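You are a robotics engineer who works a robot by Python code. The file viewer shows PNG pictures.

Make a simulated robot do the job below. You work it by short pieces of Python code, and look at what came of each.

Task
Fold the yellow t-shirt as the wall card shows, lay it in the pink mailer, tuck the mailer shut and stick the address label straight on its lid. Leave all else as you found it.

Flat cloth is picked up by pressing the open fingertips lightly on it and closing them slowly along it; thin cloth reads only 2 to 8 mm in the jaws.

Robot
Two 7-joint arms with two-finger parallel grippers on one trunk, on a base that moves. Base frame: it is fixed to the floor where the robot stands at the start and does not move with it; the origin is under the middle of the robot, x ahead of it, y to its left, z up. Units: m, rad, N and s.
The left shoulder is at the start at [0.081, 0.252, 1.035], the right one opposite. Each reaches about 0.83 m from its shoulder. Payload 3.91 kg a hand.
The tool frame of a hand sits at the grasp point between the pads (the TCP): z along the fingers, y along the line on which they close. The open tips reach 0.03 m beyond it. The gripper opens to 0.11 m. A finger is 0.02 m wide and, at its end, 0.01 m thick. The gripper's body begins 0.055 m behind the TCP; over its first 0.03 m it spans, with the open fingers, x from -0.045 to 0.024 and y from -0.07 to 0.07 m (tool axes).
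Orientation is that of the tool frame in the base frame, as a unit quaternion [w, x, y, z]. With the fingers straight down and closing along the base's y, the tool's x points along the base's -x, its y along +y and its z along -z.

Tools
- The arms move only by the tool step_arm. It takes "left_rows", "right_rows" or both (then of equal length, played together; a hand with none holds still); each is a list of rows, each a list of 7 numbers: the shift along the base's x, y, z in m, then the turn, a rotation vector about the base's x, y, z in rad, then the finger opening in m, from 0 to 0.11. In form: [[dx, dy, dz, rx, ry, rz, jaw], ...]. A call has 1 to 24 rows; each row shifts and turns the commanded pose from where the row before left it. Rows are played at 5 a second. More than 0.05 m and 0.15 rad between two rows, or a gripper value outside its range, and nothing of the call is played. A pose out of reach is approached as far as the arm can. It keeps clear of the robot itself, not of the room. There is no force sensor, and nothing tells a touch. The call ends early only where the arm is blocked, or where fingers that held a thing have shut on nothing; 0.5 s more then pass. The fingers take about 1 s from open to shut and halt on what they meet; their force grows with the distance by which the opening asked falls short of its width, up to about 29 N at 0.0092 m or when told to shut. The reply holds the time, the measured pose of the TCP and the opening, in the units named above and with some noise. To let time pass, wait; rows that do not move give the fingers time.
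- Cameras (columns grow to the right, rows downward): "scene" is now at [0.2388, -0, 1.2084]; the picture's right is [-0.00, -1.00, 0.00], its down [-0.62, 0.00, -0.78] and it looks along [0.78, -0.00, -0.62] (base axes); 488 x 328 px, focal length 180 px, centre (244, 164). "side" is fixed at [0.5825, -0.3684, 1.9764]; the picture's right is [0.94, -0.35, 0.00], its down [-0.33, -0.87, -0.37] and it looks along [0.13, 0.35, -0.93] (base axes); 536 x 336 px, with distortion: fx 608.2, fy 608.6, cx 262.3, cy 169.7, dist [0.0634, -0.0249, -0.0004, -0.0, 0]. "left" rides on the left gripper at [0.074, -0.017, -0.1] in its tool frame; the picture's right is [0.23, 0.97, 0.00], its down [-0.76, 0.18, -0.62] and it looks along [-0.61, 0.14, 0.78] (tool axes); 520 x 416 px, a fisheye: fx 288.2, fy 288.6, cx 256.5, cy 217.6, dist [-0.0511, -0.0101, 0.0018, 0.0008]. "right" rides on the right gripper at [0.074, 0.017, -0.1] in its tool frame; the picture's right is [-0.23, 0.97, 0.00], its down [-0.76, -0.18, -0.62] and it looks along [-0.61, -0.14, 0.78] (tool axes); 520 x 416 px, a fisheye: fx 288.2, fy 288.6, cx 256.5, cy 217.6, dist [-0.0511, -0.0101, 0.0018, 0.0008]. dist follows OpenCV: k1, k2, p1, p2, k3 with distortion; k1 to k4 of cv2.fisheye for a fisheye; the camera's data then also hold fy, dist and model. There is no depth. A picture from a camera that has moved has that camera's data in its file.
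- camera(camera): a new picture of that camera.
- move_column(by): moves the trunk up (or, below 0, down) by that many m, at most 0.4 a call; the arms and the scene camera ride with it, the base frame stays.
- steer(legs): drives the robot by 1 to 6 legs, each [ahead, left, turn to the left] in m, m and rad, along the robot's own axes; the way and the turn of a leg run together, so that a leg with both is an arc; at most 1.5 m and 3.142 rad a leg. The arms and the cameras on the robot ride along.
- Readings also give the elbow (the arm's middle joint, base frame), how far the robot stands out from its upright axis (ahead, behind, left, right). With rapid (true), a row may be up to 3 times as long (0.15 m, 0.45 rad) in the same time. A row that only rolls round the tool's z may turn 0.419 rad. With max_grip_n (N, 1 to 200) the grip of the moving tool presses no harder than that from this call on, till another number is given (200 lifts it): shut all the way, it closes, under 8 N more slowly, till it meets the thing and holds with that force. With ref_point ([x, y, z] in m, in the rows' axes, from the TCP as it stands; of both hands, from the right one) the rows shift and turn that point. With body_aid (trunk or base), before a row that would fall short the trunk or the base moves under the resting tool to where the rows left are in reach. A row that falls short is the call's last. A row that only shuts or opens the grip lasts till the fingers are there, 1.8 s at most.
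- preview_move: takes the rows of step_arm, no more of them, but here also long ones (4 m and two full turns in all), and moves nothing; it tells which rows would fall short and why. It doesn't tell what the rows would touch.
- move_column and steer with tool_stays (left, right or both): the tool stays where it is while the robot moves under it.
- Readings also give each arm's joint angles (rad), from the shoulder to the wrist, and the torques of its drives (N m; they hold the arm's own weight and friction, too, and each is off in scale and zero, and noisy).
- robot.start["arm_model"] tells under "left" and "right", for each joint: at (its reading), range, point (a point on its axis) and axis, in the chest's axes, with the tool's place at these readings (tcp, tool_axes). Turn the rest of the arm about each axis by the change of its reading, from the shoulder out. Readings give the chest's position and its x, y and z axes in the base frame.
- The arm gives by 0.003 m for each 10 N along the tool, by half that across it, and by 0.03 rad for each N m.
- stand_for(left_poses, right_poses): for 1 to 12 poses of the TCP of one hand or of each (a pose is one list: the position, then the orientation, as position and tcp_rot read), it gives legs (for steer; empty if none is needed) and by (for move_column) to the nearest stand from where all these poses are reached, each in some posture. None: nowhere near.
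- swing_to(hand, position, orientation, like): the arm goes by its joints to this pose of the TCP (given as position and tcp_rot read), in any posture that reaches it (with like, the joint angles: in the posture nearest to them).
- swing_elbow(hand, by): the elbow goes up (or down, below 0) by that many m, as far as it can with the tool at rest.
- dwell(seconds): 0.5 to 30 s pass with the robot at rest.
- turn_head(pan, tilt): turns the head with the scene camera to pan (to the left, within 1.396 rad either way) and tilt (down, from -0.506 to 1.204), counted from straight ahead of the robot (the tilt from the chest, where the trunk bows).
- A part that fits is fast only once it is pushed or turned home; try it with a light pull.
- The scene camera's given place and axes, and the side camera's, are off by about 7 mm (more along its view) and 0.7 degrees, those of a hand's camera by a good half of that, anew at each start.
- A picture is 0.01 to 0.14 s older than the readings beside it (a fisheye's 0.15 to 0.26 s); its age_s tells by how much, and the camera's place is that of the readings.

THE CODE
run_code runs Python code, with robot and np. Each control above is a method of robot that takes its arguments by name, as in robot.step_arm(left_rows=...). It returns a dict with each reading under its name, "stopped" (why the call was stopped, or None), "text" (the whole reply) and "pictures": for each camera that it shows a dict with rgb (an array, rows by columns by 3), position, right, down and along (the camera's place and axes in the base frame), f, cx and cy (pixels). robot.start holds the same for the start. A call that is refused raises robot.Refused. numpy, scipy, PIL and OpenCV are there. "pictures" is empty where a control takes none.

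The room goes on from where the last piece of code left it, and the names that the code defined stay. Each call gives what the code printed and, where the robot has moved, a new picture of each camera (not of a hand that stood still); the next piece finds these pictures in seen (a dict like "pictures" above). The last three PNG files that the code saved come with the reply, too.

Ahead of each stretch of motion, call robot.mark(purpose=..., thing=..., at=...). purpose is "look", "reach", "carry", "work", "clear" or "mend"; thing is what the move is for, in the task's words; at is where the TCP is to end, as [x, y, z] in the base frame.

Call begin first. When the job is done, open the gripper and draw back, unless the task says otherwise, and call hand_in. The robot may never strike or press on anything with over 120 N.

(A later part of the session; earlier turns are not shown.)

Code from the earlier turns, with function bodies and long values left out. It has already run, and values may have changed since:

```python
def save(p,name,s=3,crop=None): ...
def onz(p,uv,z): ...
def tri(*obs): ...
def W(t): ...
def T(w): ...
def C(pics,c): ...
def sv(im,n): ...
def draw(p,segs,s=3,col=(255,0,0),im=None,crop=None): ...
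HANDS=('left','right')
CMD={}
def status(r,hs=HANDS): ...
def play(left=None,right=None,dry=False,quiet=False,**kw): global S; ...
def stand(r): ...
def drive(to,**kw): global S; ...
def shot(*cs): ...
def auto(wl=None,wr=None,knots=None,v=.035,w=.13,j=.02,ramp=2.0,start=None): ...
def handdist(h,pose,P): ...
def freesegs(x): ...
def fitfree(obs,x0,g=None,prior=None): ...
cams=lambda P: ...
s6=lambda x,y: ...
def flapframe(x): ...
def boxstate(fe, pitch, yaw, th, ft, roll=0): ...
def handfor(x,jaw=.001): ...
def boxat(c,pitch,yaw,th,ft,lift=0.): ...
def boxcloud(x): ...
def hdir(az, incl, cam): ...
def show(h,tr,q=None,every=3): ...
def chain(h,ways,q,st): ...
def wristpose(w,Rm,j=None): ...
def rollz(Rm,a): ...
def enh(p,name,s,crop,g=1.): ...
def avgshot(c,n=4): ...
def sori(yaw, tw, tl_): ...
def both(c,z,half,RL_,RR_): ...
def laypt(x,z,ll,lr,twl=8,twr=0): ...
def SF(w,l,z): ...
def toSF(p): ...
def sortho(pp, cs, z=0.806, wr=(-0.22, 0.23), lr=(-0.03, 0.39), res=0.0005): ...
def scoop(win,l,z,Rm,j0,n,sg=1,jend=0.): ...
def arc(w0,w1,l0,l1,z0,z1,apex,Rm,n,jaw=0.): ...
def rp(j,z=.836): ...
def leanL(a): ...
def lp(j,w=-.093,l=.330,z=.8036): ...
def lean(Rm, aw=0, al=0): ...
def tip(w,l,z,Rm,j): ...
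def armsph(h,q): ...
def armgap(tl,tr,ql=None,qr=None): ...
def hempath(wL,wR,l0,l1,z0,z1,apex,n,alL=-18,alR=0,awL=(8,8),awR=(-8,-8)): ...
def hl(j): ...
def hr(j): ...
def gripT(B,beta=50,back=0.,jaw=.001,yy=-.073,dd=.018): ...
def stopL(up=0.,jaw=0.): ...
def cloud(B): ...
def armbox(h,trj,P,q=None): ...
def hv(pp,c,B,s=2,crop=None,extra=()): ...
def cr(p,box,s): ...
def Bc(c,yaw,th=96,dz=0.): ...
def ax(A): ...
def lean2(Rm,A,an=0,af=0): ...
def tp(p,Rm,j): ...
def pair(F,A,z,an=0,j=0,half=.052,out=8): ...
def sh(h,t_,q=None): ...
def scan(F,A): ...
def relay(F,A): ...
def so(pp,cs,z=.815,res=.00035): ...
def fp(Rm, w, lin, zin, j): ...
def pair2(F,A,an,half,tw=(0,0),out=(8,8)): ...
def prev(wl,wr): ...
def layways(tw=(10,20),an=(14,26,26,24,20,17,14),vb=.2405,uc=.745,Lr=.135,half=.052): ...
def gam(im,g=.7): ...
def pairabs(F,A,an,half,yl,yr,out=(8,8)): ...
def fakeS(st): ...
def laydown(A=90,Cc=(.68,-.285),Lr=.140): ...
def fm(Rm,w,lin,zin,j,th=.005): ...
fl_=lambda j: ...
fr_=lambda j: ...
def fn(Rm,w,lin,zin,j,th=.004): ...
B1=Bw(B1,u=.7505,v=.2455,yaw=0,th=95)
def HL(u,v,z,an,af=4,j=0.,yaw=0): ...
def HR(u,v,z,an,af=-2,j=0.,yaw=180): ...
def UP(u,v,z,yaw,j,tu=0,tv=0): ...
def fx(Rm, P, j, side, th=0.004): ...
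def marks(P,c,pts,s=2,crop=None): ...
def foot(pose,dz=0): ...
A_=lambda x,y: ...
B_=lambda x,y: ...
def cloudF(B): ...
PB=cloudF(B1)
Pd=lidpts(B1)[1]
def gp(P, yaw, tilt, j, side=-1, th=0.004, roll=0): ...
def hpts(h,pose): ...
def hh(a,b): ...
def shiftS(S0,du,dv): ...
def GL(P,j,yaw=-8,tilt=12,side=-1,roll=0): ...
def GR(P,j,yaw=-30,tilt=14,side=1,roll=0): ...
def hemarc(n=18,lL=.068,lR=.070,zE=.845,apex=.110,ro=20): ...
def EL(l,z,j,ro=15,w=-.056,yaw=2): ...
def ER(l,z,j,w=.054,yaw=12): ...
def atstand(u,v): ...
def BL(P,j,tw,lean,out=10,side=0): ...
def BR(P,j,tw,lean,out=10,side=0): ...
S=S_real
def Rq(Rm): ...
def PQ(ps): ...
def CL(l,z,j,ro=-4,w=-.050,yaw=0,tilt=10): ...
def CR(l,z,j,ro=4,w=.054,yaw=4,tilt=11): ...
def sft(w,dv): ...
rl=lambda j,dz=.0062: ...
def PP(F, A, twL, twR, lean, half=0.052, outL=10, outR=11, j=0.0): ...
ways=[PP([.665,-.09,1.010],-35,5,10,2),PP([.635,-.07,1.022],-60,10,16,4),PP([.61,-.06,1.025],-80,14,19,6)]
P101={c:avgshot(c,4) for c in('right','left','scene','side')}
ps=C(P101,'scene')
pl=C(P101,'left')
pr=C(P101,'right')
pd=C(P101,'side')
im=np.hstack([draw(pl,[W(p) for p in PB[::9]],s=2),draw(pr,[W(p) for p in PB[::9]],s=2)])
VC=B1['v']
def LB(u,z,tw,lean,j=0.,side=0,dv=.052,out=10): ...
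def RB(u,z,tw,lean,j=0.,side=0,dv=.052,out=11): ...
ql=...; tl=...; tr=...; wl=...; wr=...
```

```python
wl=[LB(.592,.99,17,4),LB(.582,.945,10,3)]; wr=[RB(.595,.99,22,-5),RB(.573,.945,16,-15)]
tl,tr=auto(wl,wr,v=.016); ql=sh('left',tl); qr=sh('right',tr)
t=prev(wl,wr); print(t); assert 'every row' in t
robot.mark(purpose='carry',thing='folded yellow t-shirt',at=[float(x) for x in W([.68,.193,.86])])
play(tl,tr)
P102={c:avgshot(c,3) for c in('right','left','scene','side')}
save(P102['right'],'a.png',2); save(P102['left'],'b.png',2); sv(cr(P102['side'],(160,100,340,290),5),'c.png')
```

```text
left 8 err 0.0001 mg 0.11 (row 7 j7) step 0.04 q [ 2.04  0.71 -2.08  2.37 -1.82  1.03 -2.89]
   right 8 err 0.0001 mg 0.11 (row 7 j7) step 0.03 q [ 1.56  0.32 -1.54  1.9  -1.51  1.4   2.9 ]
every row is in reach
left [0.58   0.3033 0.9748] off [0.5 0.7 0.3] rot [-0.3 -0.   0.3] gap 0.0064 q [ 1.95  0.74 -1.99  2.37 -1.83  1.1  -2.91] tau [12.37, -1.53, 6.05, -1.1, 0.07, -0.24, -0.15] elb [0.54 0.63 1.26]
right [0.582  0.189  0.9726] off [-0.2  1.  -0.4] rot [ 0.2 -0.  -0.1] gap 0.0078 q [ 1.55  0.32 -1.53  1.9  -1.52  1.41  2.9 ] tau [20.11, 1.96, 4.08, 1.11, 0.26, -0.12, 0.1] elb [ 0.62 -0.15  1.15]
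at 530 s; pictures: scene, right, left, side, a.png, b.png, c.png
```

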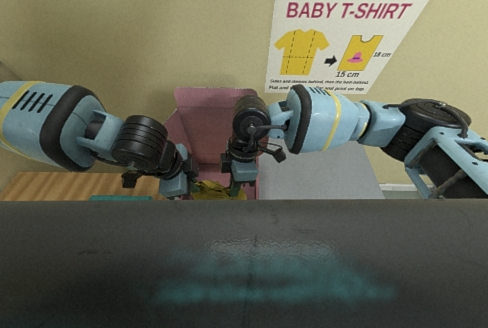

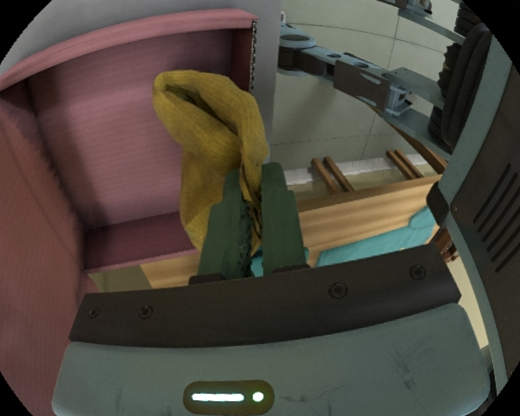

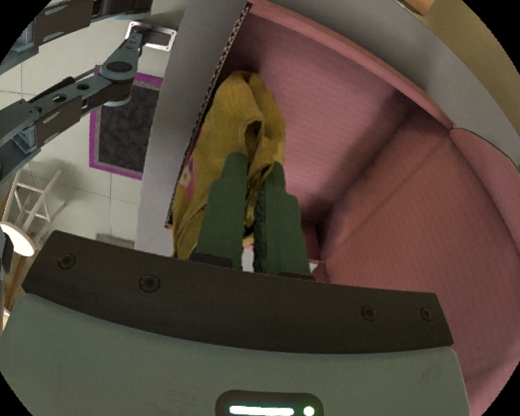

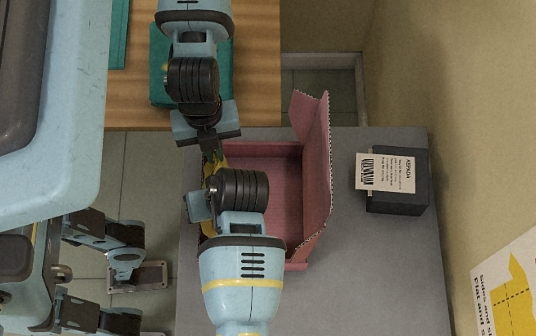

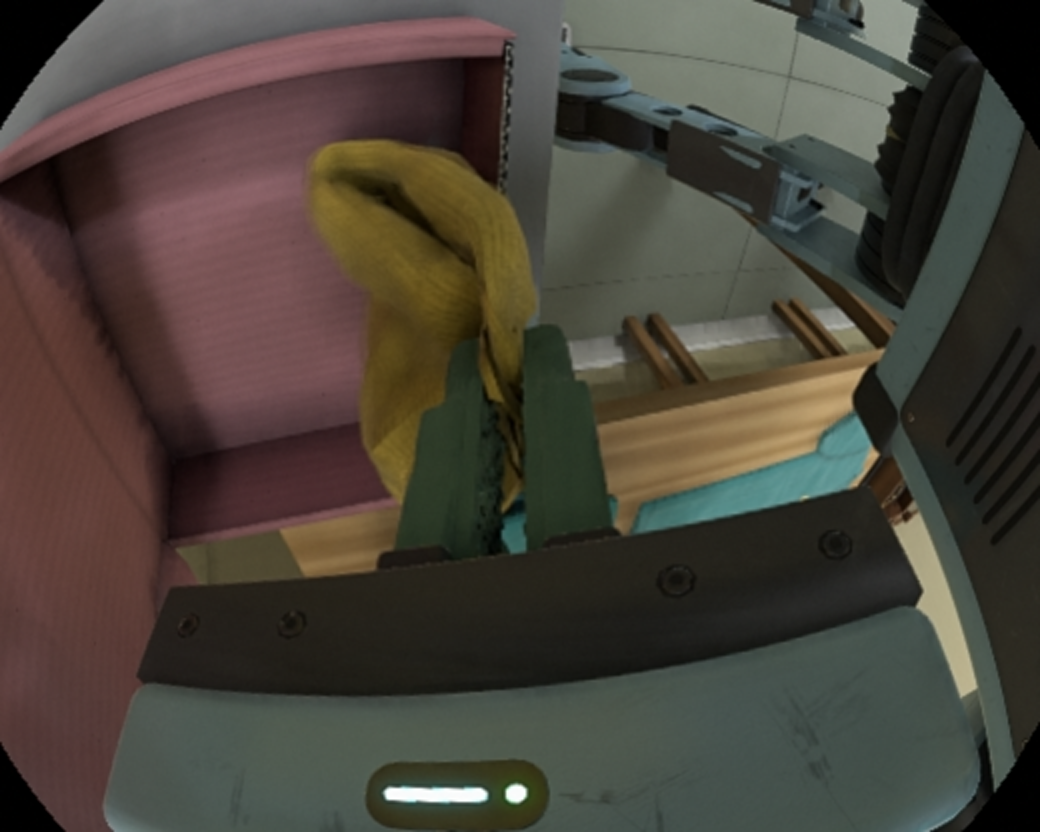

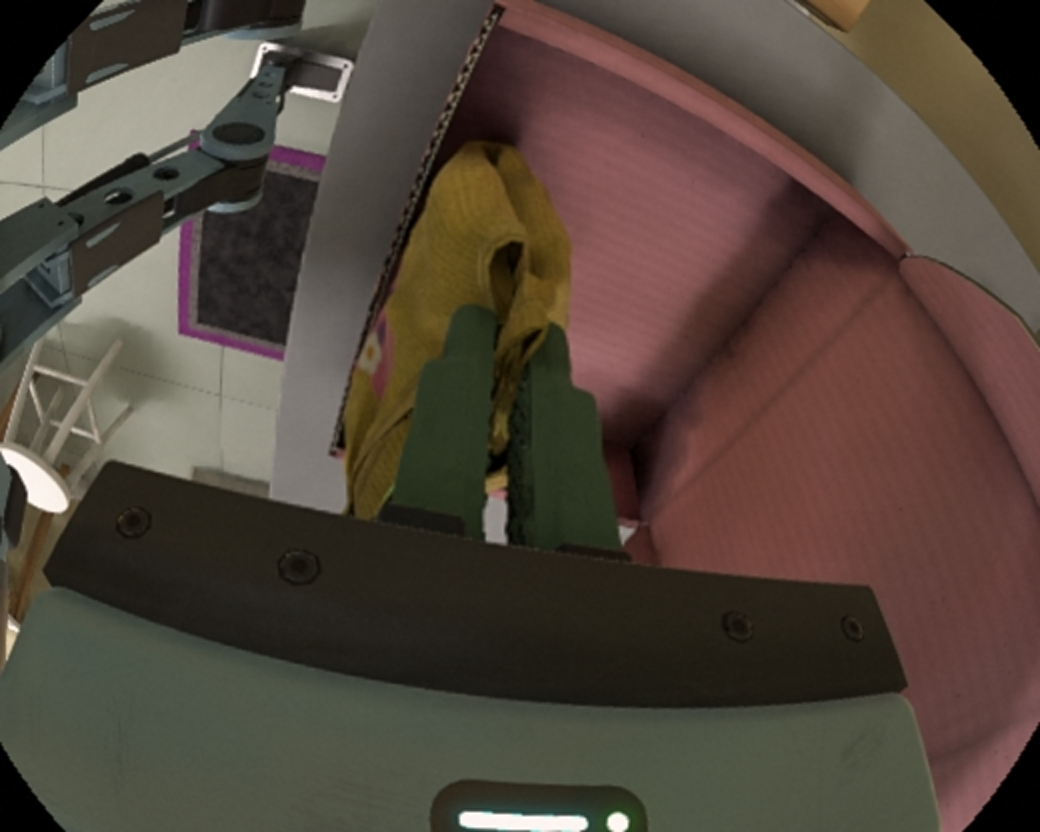

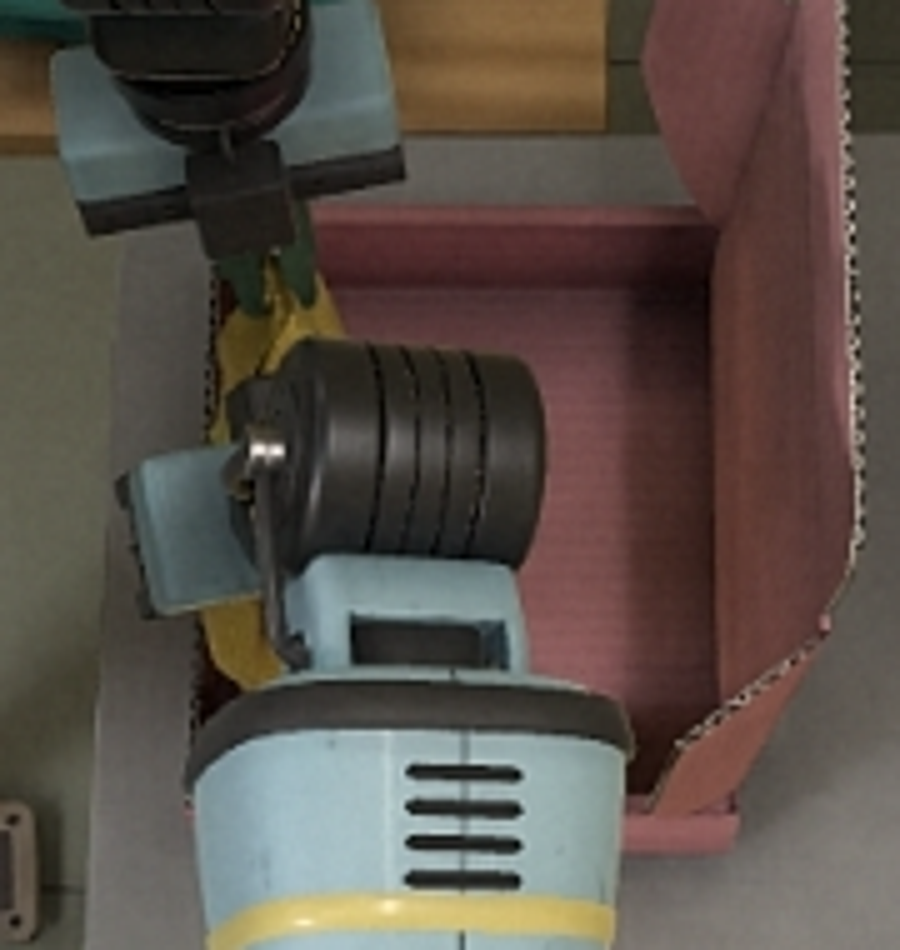

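```python
pl=C(P102,'left'); pr=C(P102,'right')
for z in(.81,.82,.83,.84):
    print(z,'L',T(onz(pl,(244,73),z)).round(3),'R',T(onz(pr,(170,73),z)).round(3),'Rtip',T(onz(pr,(157,82),z)).round(3))
print('box corners seen',T(onz(pl,(248.5,2.5),.864)).round(4),T(onz(pl,(167,227),.864)).round(4),T(onz(pr,(257,19.5),.864)).round(4))
print(T(onz(pl,(452,128),.864)).round(4),T(onz(pr,(87,273),.864)).round(4))
```

```text
0.81 L [0.574 0.297 0.81 ] R [0.61  0.175 0.81 ] Rtip [0.622 0.182 0.81 ]
0.82 L [0.573 0.301 0.82 ] R [0.61  0.172 0.82 ] Rtip [0.621 0.178 0.82 ]
0.83 L [0.572 0.304 0.83 ] R [0.61  0.168 0.83 ] Rtip [0.621 0.174 0.83 ]
0.84 L [0.571 0.308 0.84 ] R [0.61  0.165 0.84 ] Rtip [0.62  0.171 0.84 ]
box corners seen [0.55   0.3677 0.864 ] [0.5522 0.1225 0.864 ] [0.5513 0.1216 0.864 ]
[0.7513 0.3652 0.864 ] [0.7487 0.3637 0.864 ]
at 530 s; pictures: none, as the robot has not moved
```

```python
wl=[LB(.580,.985,16,0),LB(.565,1.008,21,-6),LB(.530,1.003,25,-14),LB(.526,.955,24,-14)]
wr=[RB(.572,.985,19,-16),RB(.545,1.010,22,-22),RB(.502,1.003,24,-27),RB(.500,.955,25,-27)]
tl,tr=auto(wl,wr,v=.02); ql=sh('left',tl); qr=sh('right',tr)
print(min(hh(a,b) for a,b in zip(tl,tr)),armgap(tl,tr)[0].min(),min(handdist('right',x,PB).min() for x in tr),armbox('right',tr,PB).min())
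wl2=[LB(.56,.935,18,-6),LB(.60,.915,12,3),LB(.63,.885,9,9),LB(.665,.862,6,12),LB(.675,.835,5,12)]
wr2=[RB(.55,.935,21,-16),RB(.60,.915,17,-3),RB(.63,.885,16,7),RB(.665,.862,14,12),RB(.675,.835,13,12)]
tl2,tr2=auto(wl2,wr2,v=.014,start={'left':tl[-1],'right':tr[-1]}); sh('left',tl2,ql); sh('right',tr2,qr)
print(min(hh(a,b) for a,b in zip(tl2,tr2)),armgap(tl2,tr2,ql,qr)[0].min(),np.min([handdist('left',x,PB) for x in tl2],0),np.min([handdist('right',x,PB) for x in tr2],0),armbox('right',tr2,PB,qr).min(),armbox('left',tl2,PB,ql).min())
print(prev(wl+wl2,wr+wr2))
```

```text
left 11 err 0.0001 mg 0.10 (row 0 j7) step 0.10 q [ 1.96  0.73 -1.96  2.37 -1.53  1.13 -2.74]
   right 11 err 0.0001 mg 0.11 (row 0 j7) step 0.08 q [ 1.62  0.32 -1.66  1.96 -1.26  1.28  2.78]
0.0351 0.043 0.062 0.086
   left 18 err 0.0001 mg 0.12 (row 7 j7) step 0.06 q [ 1.97  0.47 -2.39  2.   -2.13  0.68 -2.87]
   right 18 err 0.0001 mg 0.00 (row 10 j7) step 0.10 q [ 1.29  0.31 -1.53  1.77 -2.23  1.35  2.83]
0.0359 0.044 [0.0455 0.0464 0.0223 0.0636] [0.0416 0.0463 0.0222 0.0341] 0.039 0.058
every row is in reach
at 530 s; pictures: scene, side
```

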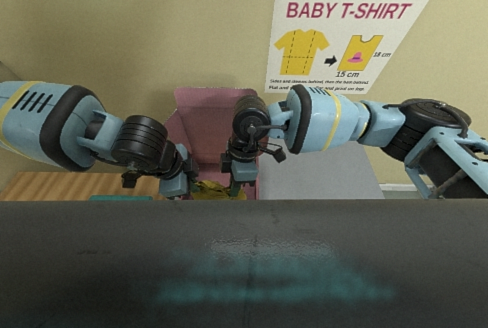

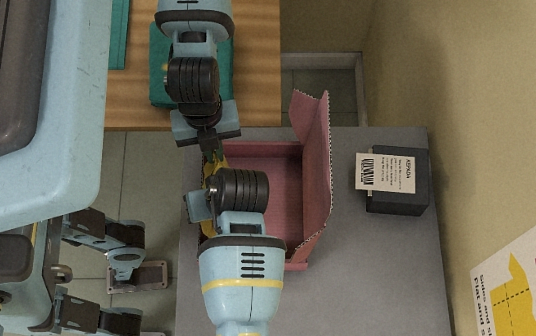

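```python
play(tl,tr)
P103={c:avgshot(c,3) for c in('right','left','side')}
save(P103['right'],'a.png',2); save(P103['left'],'b.png',2); sv(cr(P103['side'],(130,100,340,290),5),'c.png')
```

```text
left [0.5307 0.3024 0.9843] off [-0.4  0.1  0.1] rot [-0.2  0.  -0.2] gap 0.0064 q [ 1.94  0.74 -1.94  2.37 -1.53  1.14 -2.74] tau [12.64, -0.21, 6.08, -1.32, -0.03, 0.11, -0.06] elb [0.54 0.63 1.25]
right [0.5154 0.1895 0.9803] off [-0.1  1.2  0.2] rot [-0.2  0.  -0.2] gap 0.0078 q [ 1.47  0.32 -1.5   1.96 -1.36  1.42  2.83] tau [18.4, 1.83, 3.54, 2.1, 0.81, 0.23, 0.05] elb [ 0.61 -0.15  1.12]
at 533 s; pictures: scene, right, left, side, a.png, b.png, c.png
```

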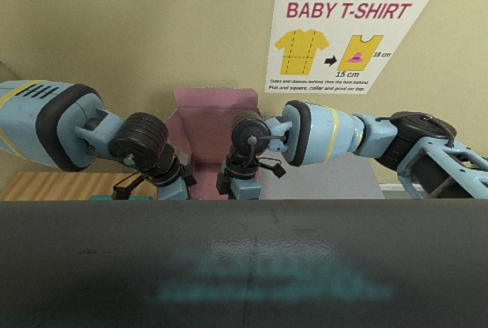

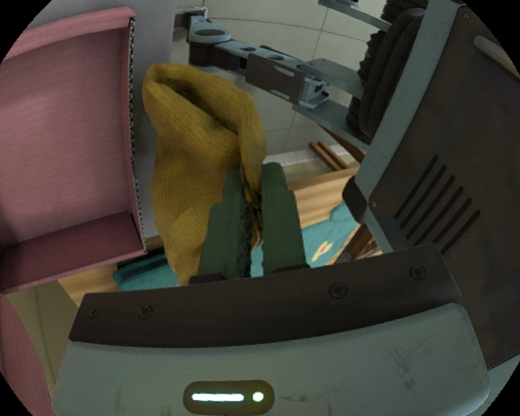

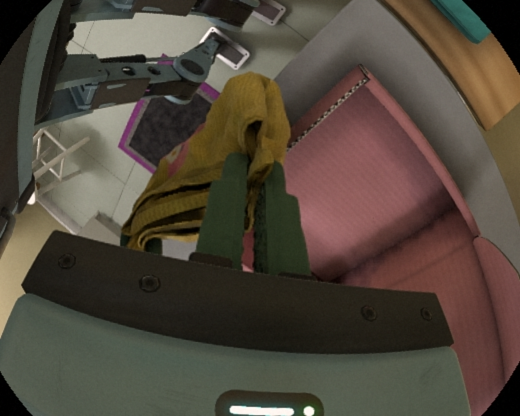

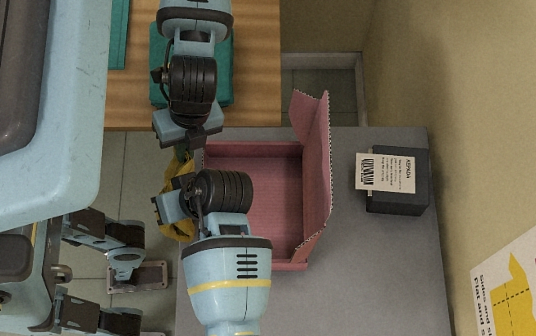

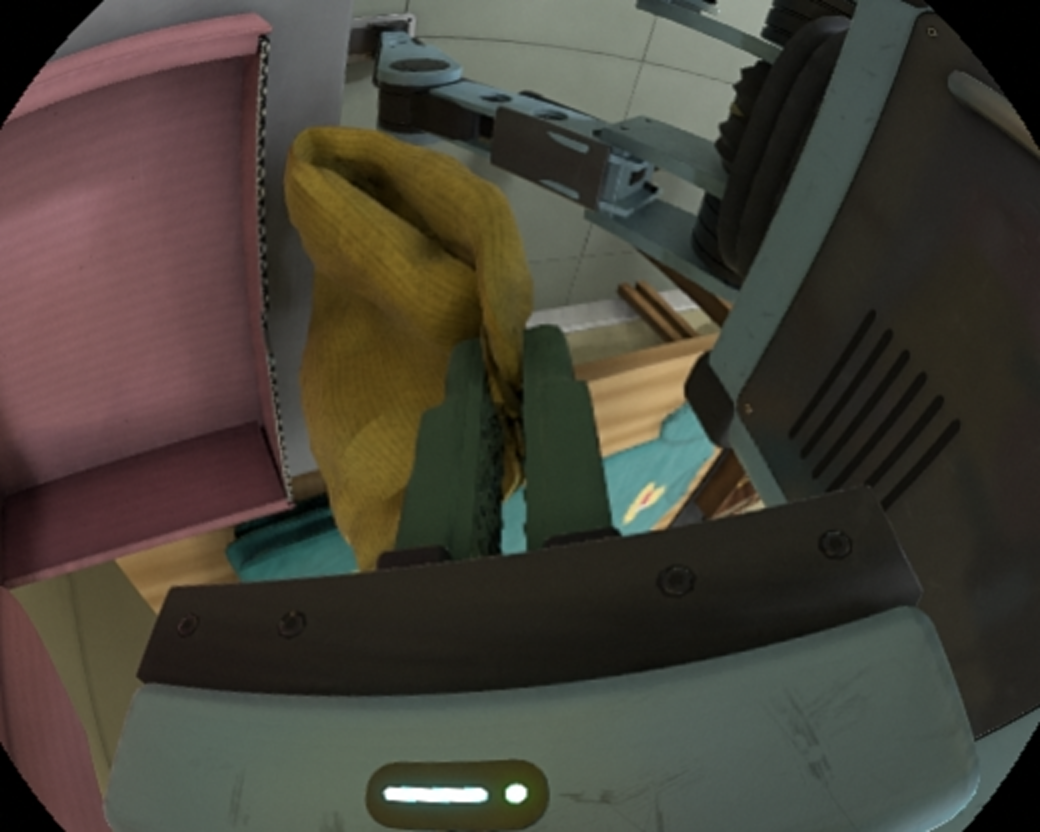

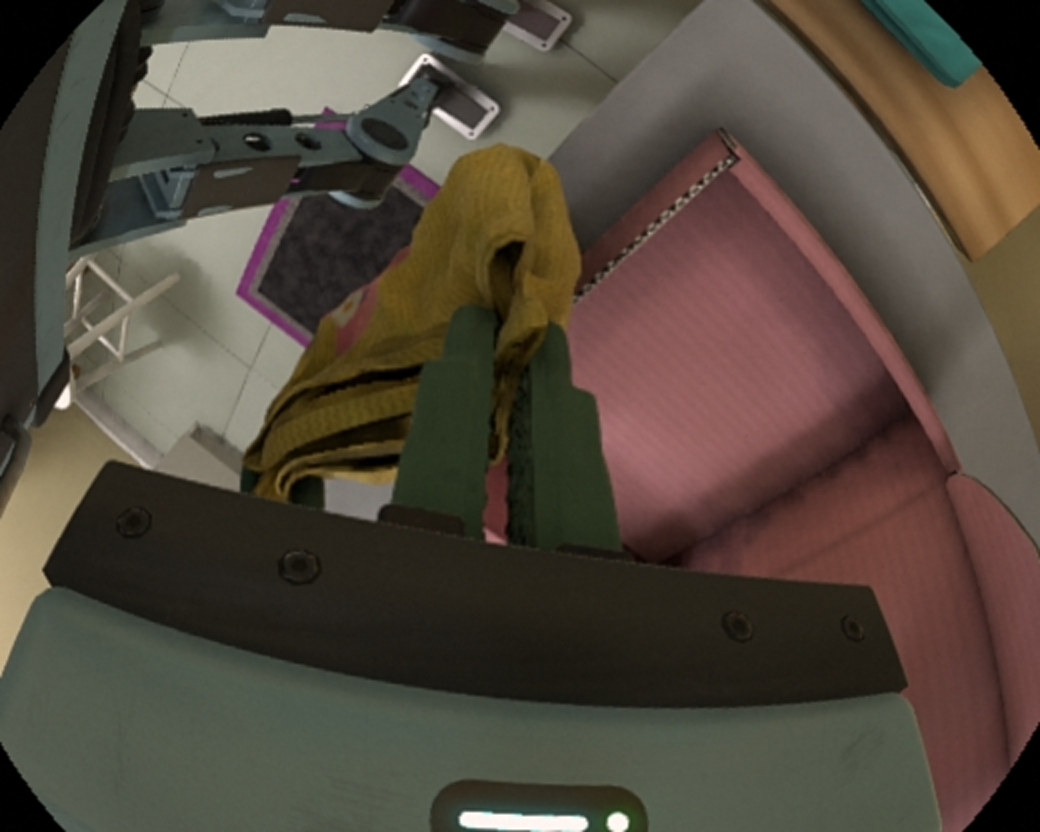

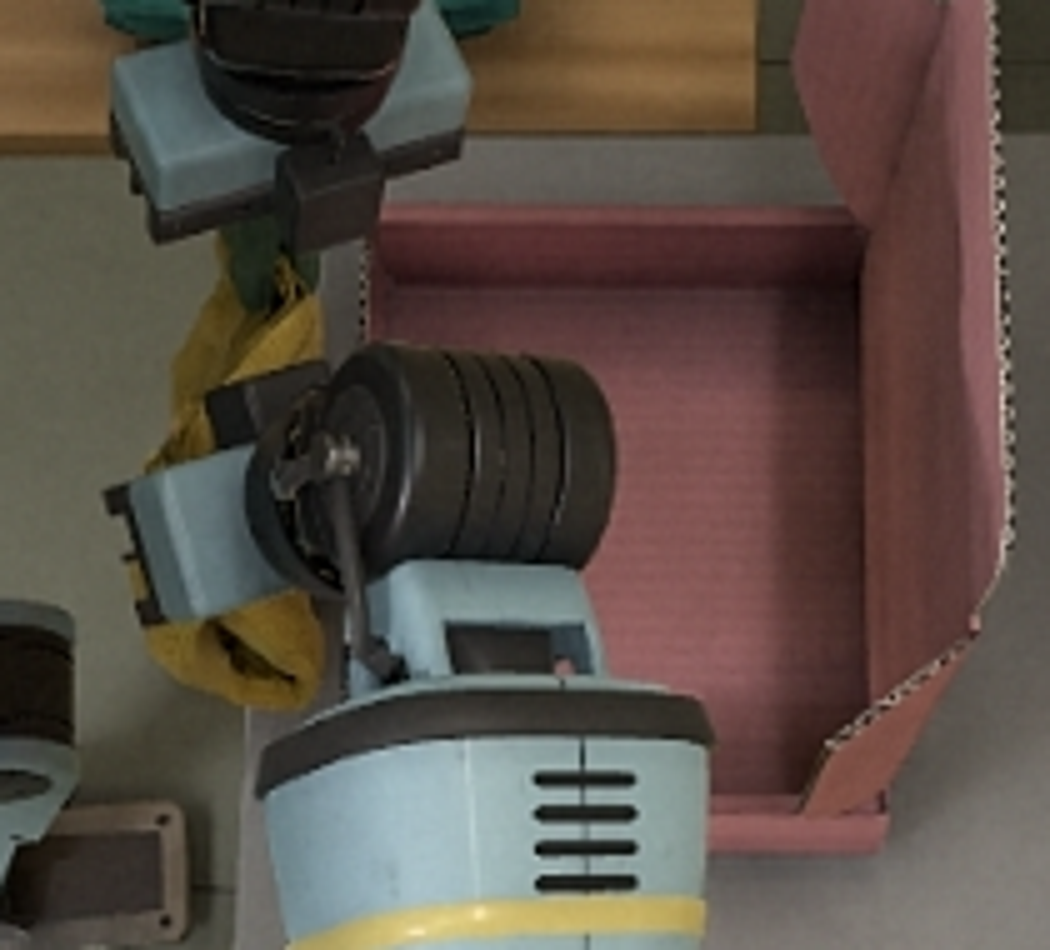

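```python
X,e=tri((C(P103,'right'),(150,67)),(C(P103,'side'),(191,239.5))); print(T(X),e)
X,e=tri((C(P103,'right'),(186,98)),(C(P103,'side'),(177,230))); print(T(X),e)
for z in(.82,.84,.86): print(T(onz(C(P103,'left'),(252,73),z)).round(3))
```

```text
[0.5301 0.1756 0.8224] [array([-0.9,  0.9]), array([-0.4,  0.3])]
[0.5113 0.1823 0.8726] [array([ 2.2, -2.1]), array([ 0.8, -0.8])]
[0.483 0.295 0.82 ]
[0.485 0.301 0.84 ]
[0.487 0.308 0.86 ]
at 533 s; pictures: none, as the robot has not moved
```

```python
wl=[LB(.560,.945,19,-6),LB(.598,.920,13,3),LB(.625,.893,10,9)]
wr=[RB(.548,.955,23,-16),RB(.598,.935,21,-3),RB(.632,.903,21,7)]
tl,tr=auto(wl,wr,v=.012); ql=sh('left',tl); qr=sh('right',tr)
print(min(hh(a,b) for a,b in zip(tl,tr)),armgap(tl,tr)[0].min(),min(handdist('right',x,PB).min() for x in tr))
play(tl,tr)
P104={c:avgshot(c,3) for c in('right','left','side')}
save(P104['right'],'a.png',2); save(P104['left'],'b.png',2); sv(draw(C(P104,'side'),[W(p) for p in np.vstack([Pd['right'],Pd['left']])[9::30]],s=5,crop=(150,80,350,290)),'c.png')
```

```text
left 13 err 0.0001 mg 0.14 (row 8 j7) step 0.05 q [ 2.01  0.61 -2.25  2.24 -2.05  0.88 -2.8 ]
   right 13 err 0.0001 mg 0.14 (row 9 j7) step 0.07 q [ 1.51  0.32 -1.6   1.93 -1.95  1.38  2.85]
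0.0348 0.044 0.0564
left [0.6194 0.3036 0.9223] off [-0.1  1.   0.3] rot [-0.1  0.1  0. ] gap 0.0063 q [ 1.84  0.7  -2.05  2.24 -2.06  1.03 -2.91] tau [13.63, -1.02, 6.48, -0.24, -0.14, -0.28, -0.09] elb [0.55 0.62 1.23]
right [0.63   0.1894 0.9319] off [-0.4  1.3 -0.6] rot [-0.3  0.1  0.1] gap 0.0077 q [ 1.56  0.31 -1.65  1.92 -1.92  1.34  2.86] tau [21.66, 1.73, 4.04, 1.3, -0.14, -0.07, 0.12] elb [ 0.62 -0.15  1.15]
at 538 s; pictures: scene, right, left, side, a.png, b.png, c.png
```

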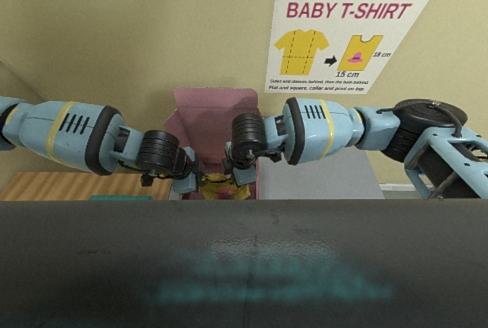

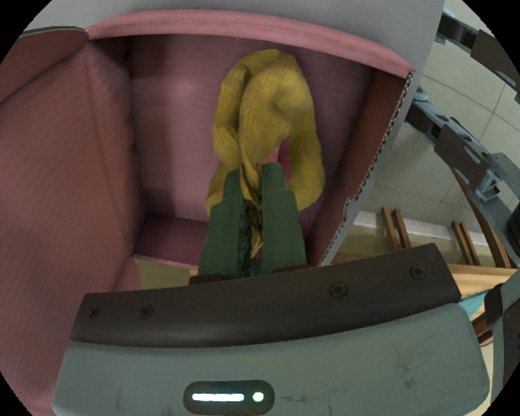

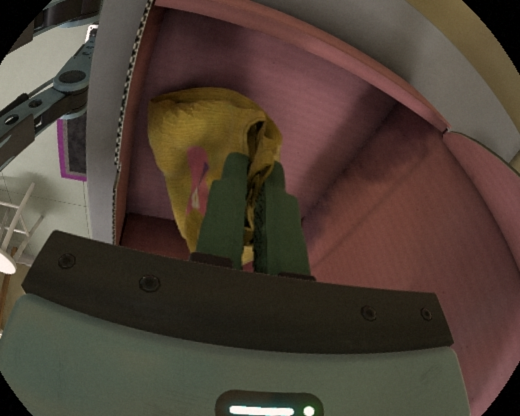

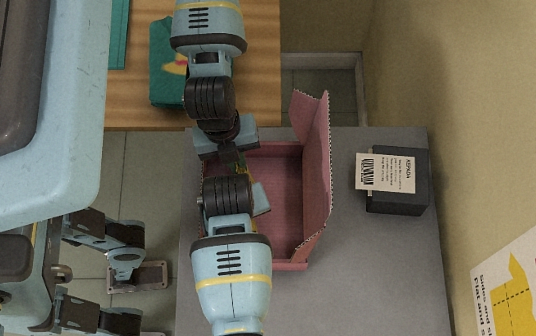

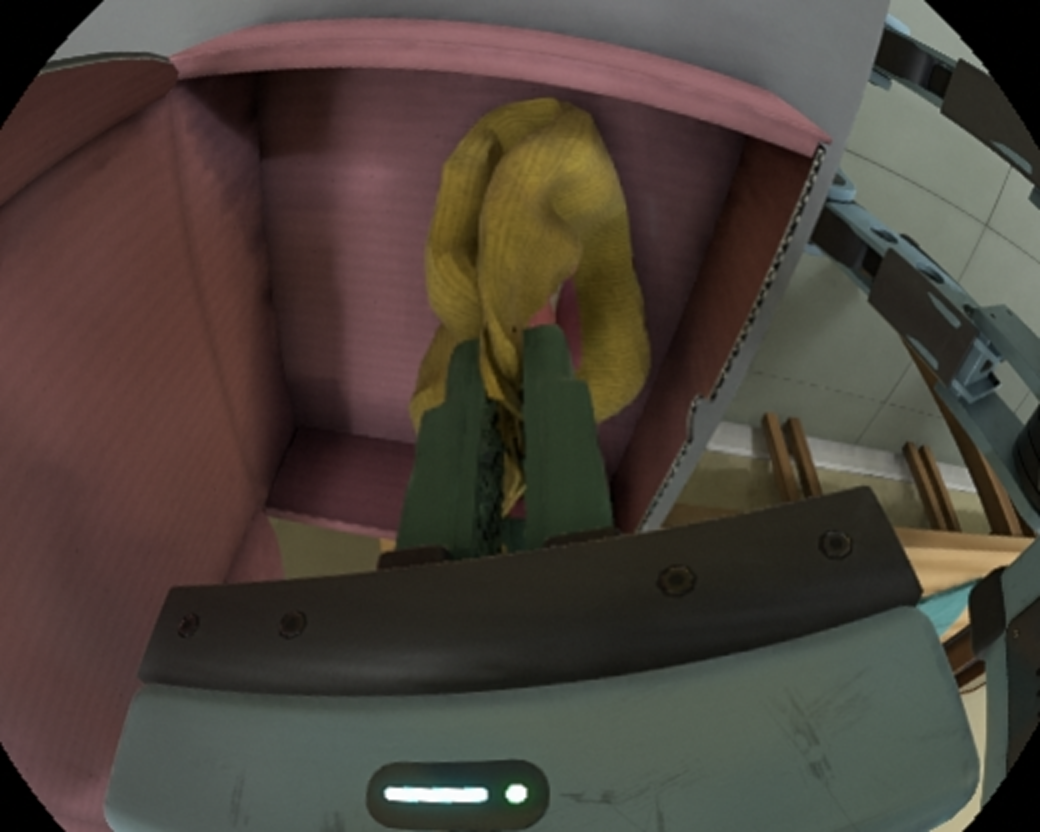

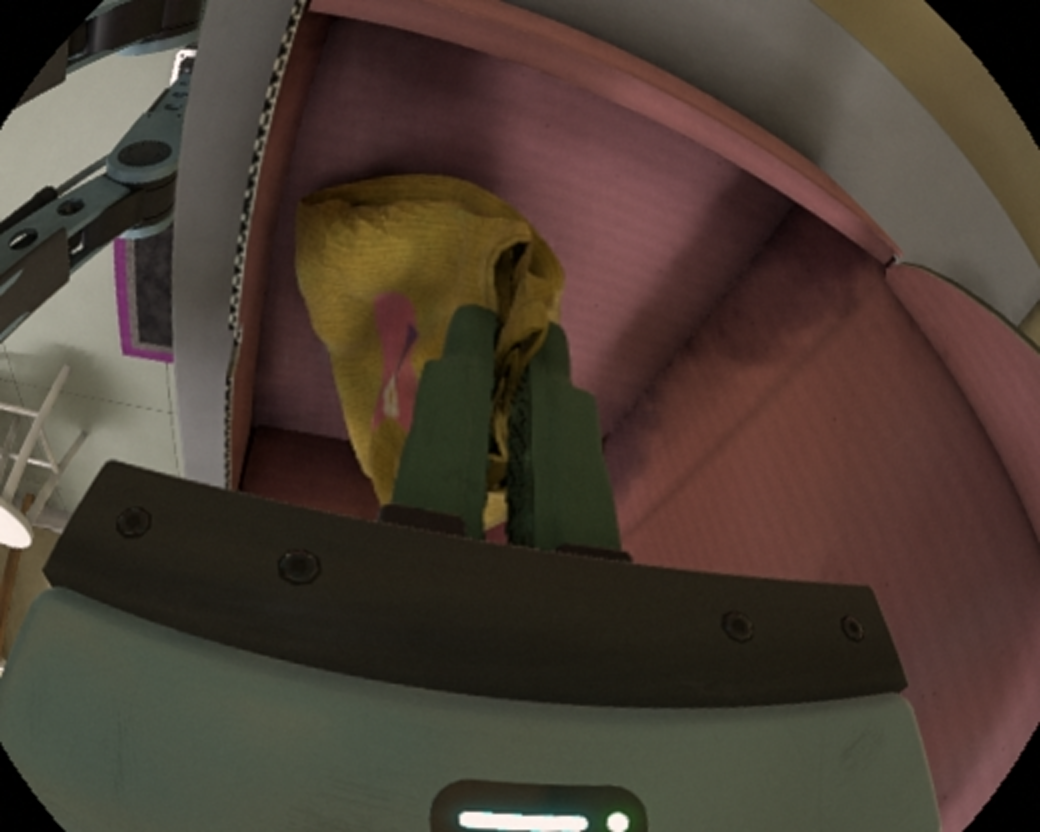

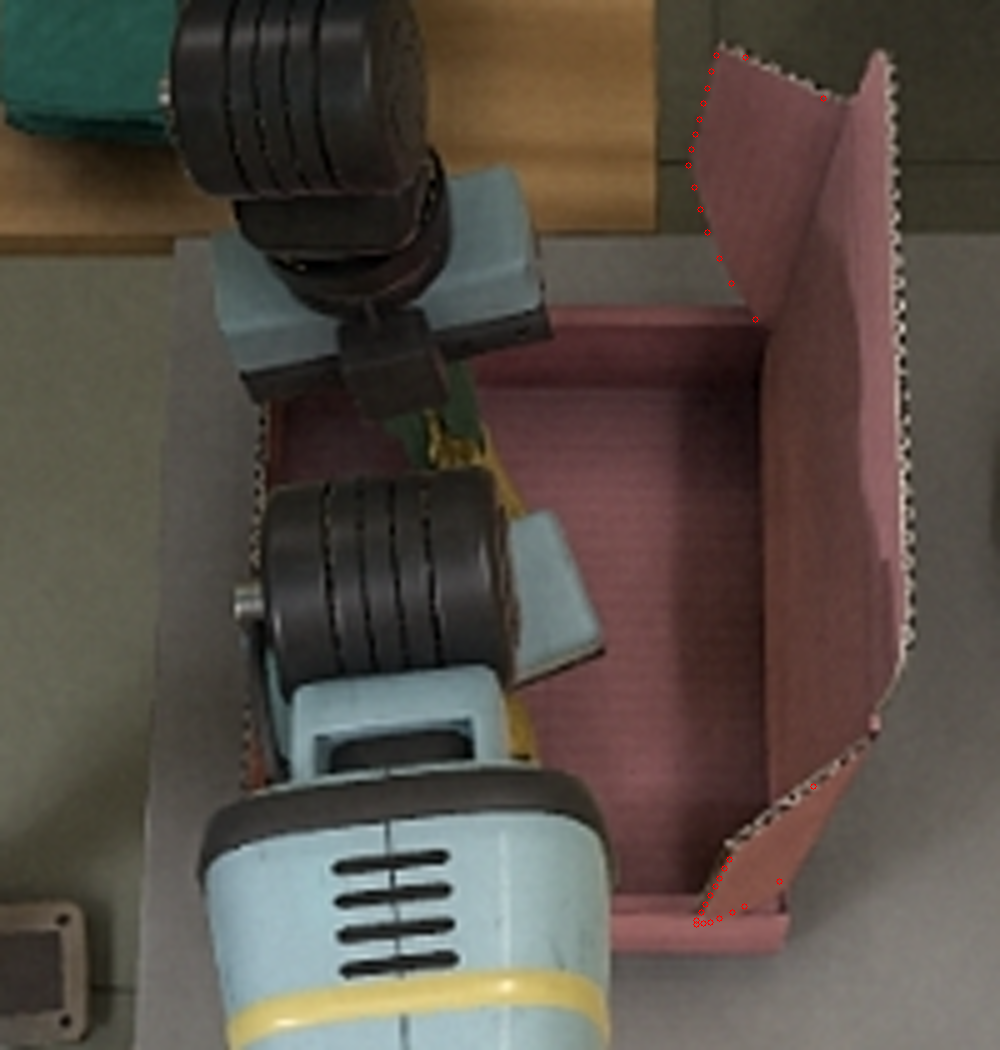

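```python
pl=C(P104,'left'); pr=C(P104,'right')
for z in(.805,.815,.83):
    print(z,'Lend',T(onz(pl,(151,102),z)).round(3),'Lfold mid',T(onz(pl,(166,185),z)).round(3),'Lfold far',T(onz(pl,(190,245),z)).round(3),'| R',T(onz(pr,(280,50),z)).round(3),T(onz(pr,(297,62),z)).round(3),T(onz(pr,(316,120),z)).round(3),T(onz(pr,(323,190),z)).round(3))
sv(cr(P104['right'],(180,30,360,230),5),'a.png'); sv(cr(P104['left'],(120,70,300,270),5),'b.png'); sv(cr(P104['scene'],(170,145,270,205),10),'c.png')
```

```text
0.805 Lend [0.56  0.272 0.805] Lfold mid [0.591 0.185 0.805] Lfold far [0.637 0.089 0.805] | R [0.628 0.146 0.805] [0.614 0.153 0.805] [0.587 0.2   0.805] [0.559 0.275 0.805]
0.815 Lend [0.561 0.278 0.815] Lfold mid [0.59  0.195 0.815] Lfold far [0.634 0.104 0.815] | R [0.628 0.143 0.815] [0.615 0.15  0.815] [0.59  0.195 0.815] [0.563 0.267 0.815]
0.83 Lend [0.563 0.286 0.83 ] Lfold mid [0.589 0.211 0.83 ] Lfold far [0.63  0.127 0.83 ] | R [0.629 0.14  0.83 ] [0.616 0.146 0.83 ] [0.593 0.188 0.83 ] [0.568 0.254 0.83 ]
Traceback (most recent call last):
  File "code272", line 5, in <module>
    sv(cr(P104['right'],(180,30,360,230),5),'a.png'); sv(cr(P104['left'],(120,70,300,270),5),'b.png'); sv(cr(P104['scene'],(170,145,270,205),10),'c.png')
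                                                                                                             ~~~~^^^^^^^^^
KeyError: 'scene'
at 538 s; pictures: a.png, b.png
```

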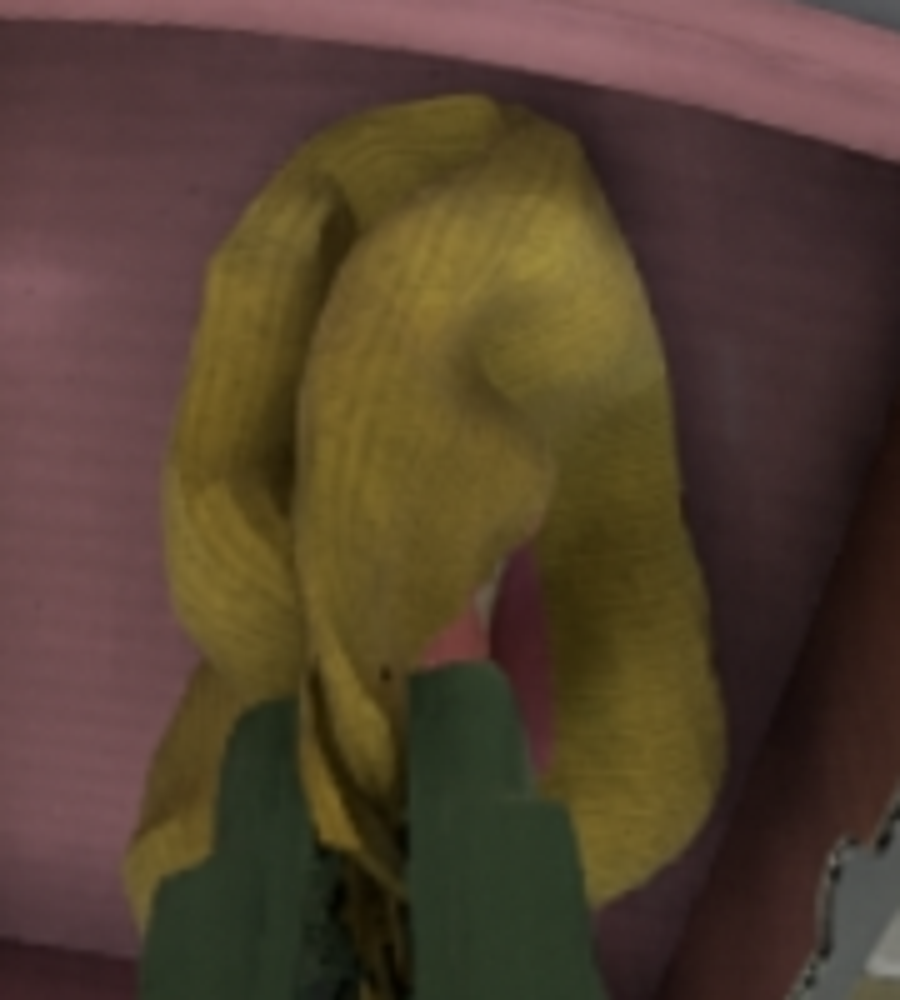

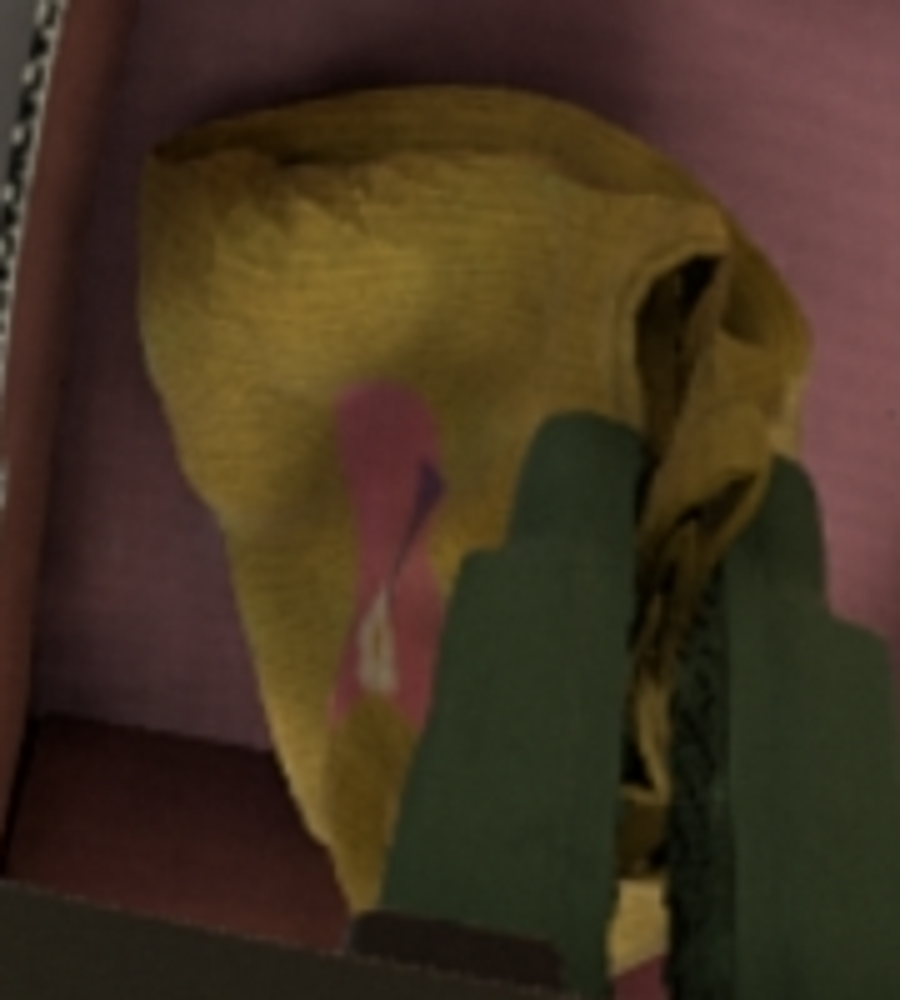

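```python
VC=B1['v']+.005
wl=[LB(.610,.95,16,3),LB(.580,1.005,21,-5),LB(.532,1.008,25,-14),LB(.530,.950,23,-14)]
wr=[RB(.610,.96,21,-6),RB(.560,1.018,22,-20),RB(.503,1.018,24,-27),RB(.505,.953,25,-27)]
tl,tr=auto(wl,wr,v=.024); ql=sh('left',tl); qr=sh('right',tr)
print(min(hh(a,b) for a,b in zip(tl,tr)),armgap(tl,tr)[0].min(),min(handdist('right',x,PB).min() for x in tr),armbox('right',tr,PB).min())
wl2=[LB(.555,.925,20,-14),LB(.585,.902,18,-12),LB(.603,.878,17,-9),LB(.618,.862,16,-6)]
wr2=[RB(.545,.938,22,-25),RB(.580,.912,17,-20),RB(.600,.882,16,-14),RB(.615,.864,15,-10)]
tl2,tr2=auto(wl2,wr2,v=.012,start={'left':tl[-1],'right':tr[-1]}); ql2=sh('left',tl2,ql); qr2=sh('right',tr2,qr)
print(min(hh(a,b) for a,b in zip(tl2,tr2)),armgap(tl2,tr2,ql,qr)[0].min(),np.min([handdist('left',x,PB) for x in tl2],0),np.min([handdist('right',x,PB) for x in tr2],0),armbox('right',tr2,PB,qr).min(),armbox('left',tl2,PB,ql).min())
print(prev(wl+wl2,wr+wr2))
```

```text
left 13 err 0.0000 mg 0.11 (row 0 j7) step 0.12 q [ 1.99  0.74 -2.01  2.36 -1.52  1.09 -2.79]
   right 13 err 0.0001 mg 0.10 (row 8 j7) step 0.11 q [ 1.56  0.31 -1.59  1.94 -1.3   1.34  2.78]
0.0337 0.041 0.0548 0.076
   left 14 err 0.0041 mg 0.00 (row 7 j7) step 0.07 q [ 1.99  0.55 -2.3   2.04 -1.64  0.78 -3.  ]
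   right 14 err 0.0001 mg 0.22 (row 13 j7) step 0.04 q [ 1.6   0.27 -1.79  1.72 -1.58  1.16  2.78]
0.0366 0.043 [0.0423 0.0421 0.0383 0.1008] [0.0455 0.0524 0.0319 0.046 ] 0.031 0.063
left hand would fall short: row 6, 7, 8 (row 6: joint 7 at its end (1 is at the shoulder); short by 0.006 m and 0.017 rad; another posture of the arm reaches the last pose; with body_aid the robot looks for a place from which the rows are in reach)
at 538 s; pictures: scene, side
```

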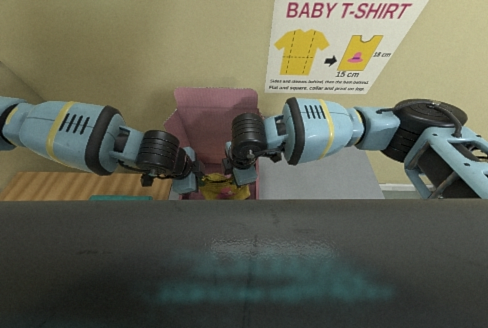

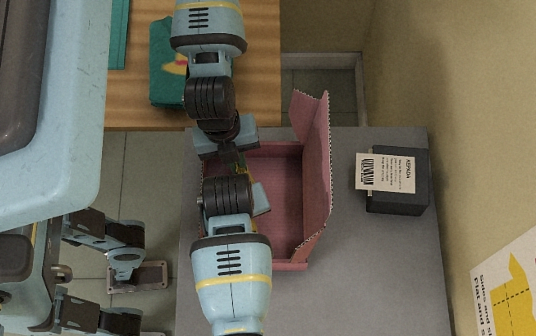

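```python
wl2=[LB(.555,.925,21,-8),LB(.585,.902,18,-3),LB(.603,.878,16,1),LB(.618,.862,14,4)]
wr2=[RB(.545,.938,21,-25),RB(.580,.912,15,-20),RB(.600,.882,13,-14),RB(.615,.864,12,-9)]
tl2,tr2=auto(wl2,wr2,v=.012,start={'left':tl[-1],'right':tr[-1]}); ql2=sh('left',tl2,ql); qr2=sh('right',tr2,qr)
print(min(hh(a,b) for a,b in zip(tl2,tr2)),np.min([handdist('right',x,PB) for x in tr2],0),armbox('right',tr2,PB,qr).min())
t=prev(wl+wl2,wr+wr2); print(t); assert 'every row' in t
robot.mark(purpose='mend',thing='folded yellow t-shirt',at=[float(x) for x in W([.68,.198,.86])])
play(tl,tr,quiet=True); Pm=shot('right','left')
play(tl2,tr2)
P105={c:avgshot(c,3) for c in('right','left','side')}
save(P105['right'],'a.png',2); save(P105['left'],'b.png',2); sv(np.hstack([Pm['right']['rgb'],Pm['left']['rgb']]),'c.png')
```

```text
left 14 err 0.0001 mg 0.16 (row 0 j4) step 0.05 q [ 1.96  0.59 -2.28  2.17 -2.01  0.83 -2.8 ]
   right 14 err 0.0001 mg 0.14 (row 13 j7) step 0.05 q [ 1.62  0.27 -1.82  1.74 -1.6   1.13  2.86]
0.0373 [0.0458 0.0527 0.0348 0.0536] 0.035
every row is in reach
left [0.6152 0.3085 0.8913] off [ 0.5  0.9 -0.1] rot [-0.2 -0.1 -0.1] gap 0.0062 q [ 1.8   0.68 -2.09  2.17 -2.02  0.98 -2.89] tau [13.97, 0.04, 6.47, 0.19, -0.03, -0.25, -0.1] elb [0.55 0.62 1.21]
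right [0.62   0.1945 0.8933] off [-0.8  1.6  0.4] rot [0.  0.  0.1] gap 0.0076 q [ 1.47  0.29 -1.63  1.74 -1.72  1.3   2.85] tau [22.08, 2.34, 3.95, 1.95, 0.01, -0.29, 0.16] elb [ 0.61 -0.14  1.12]
at 546 s; pictures: scene, right, left, side, a.png, b.png, c.png
```

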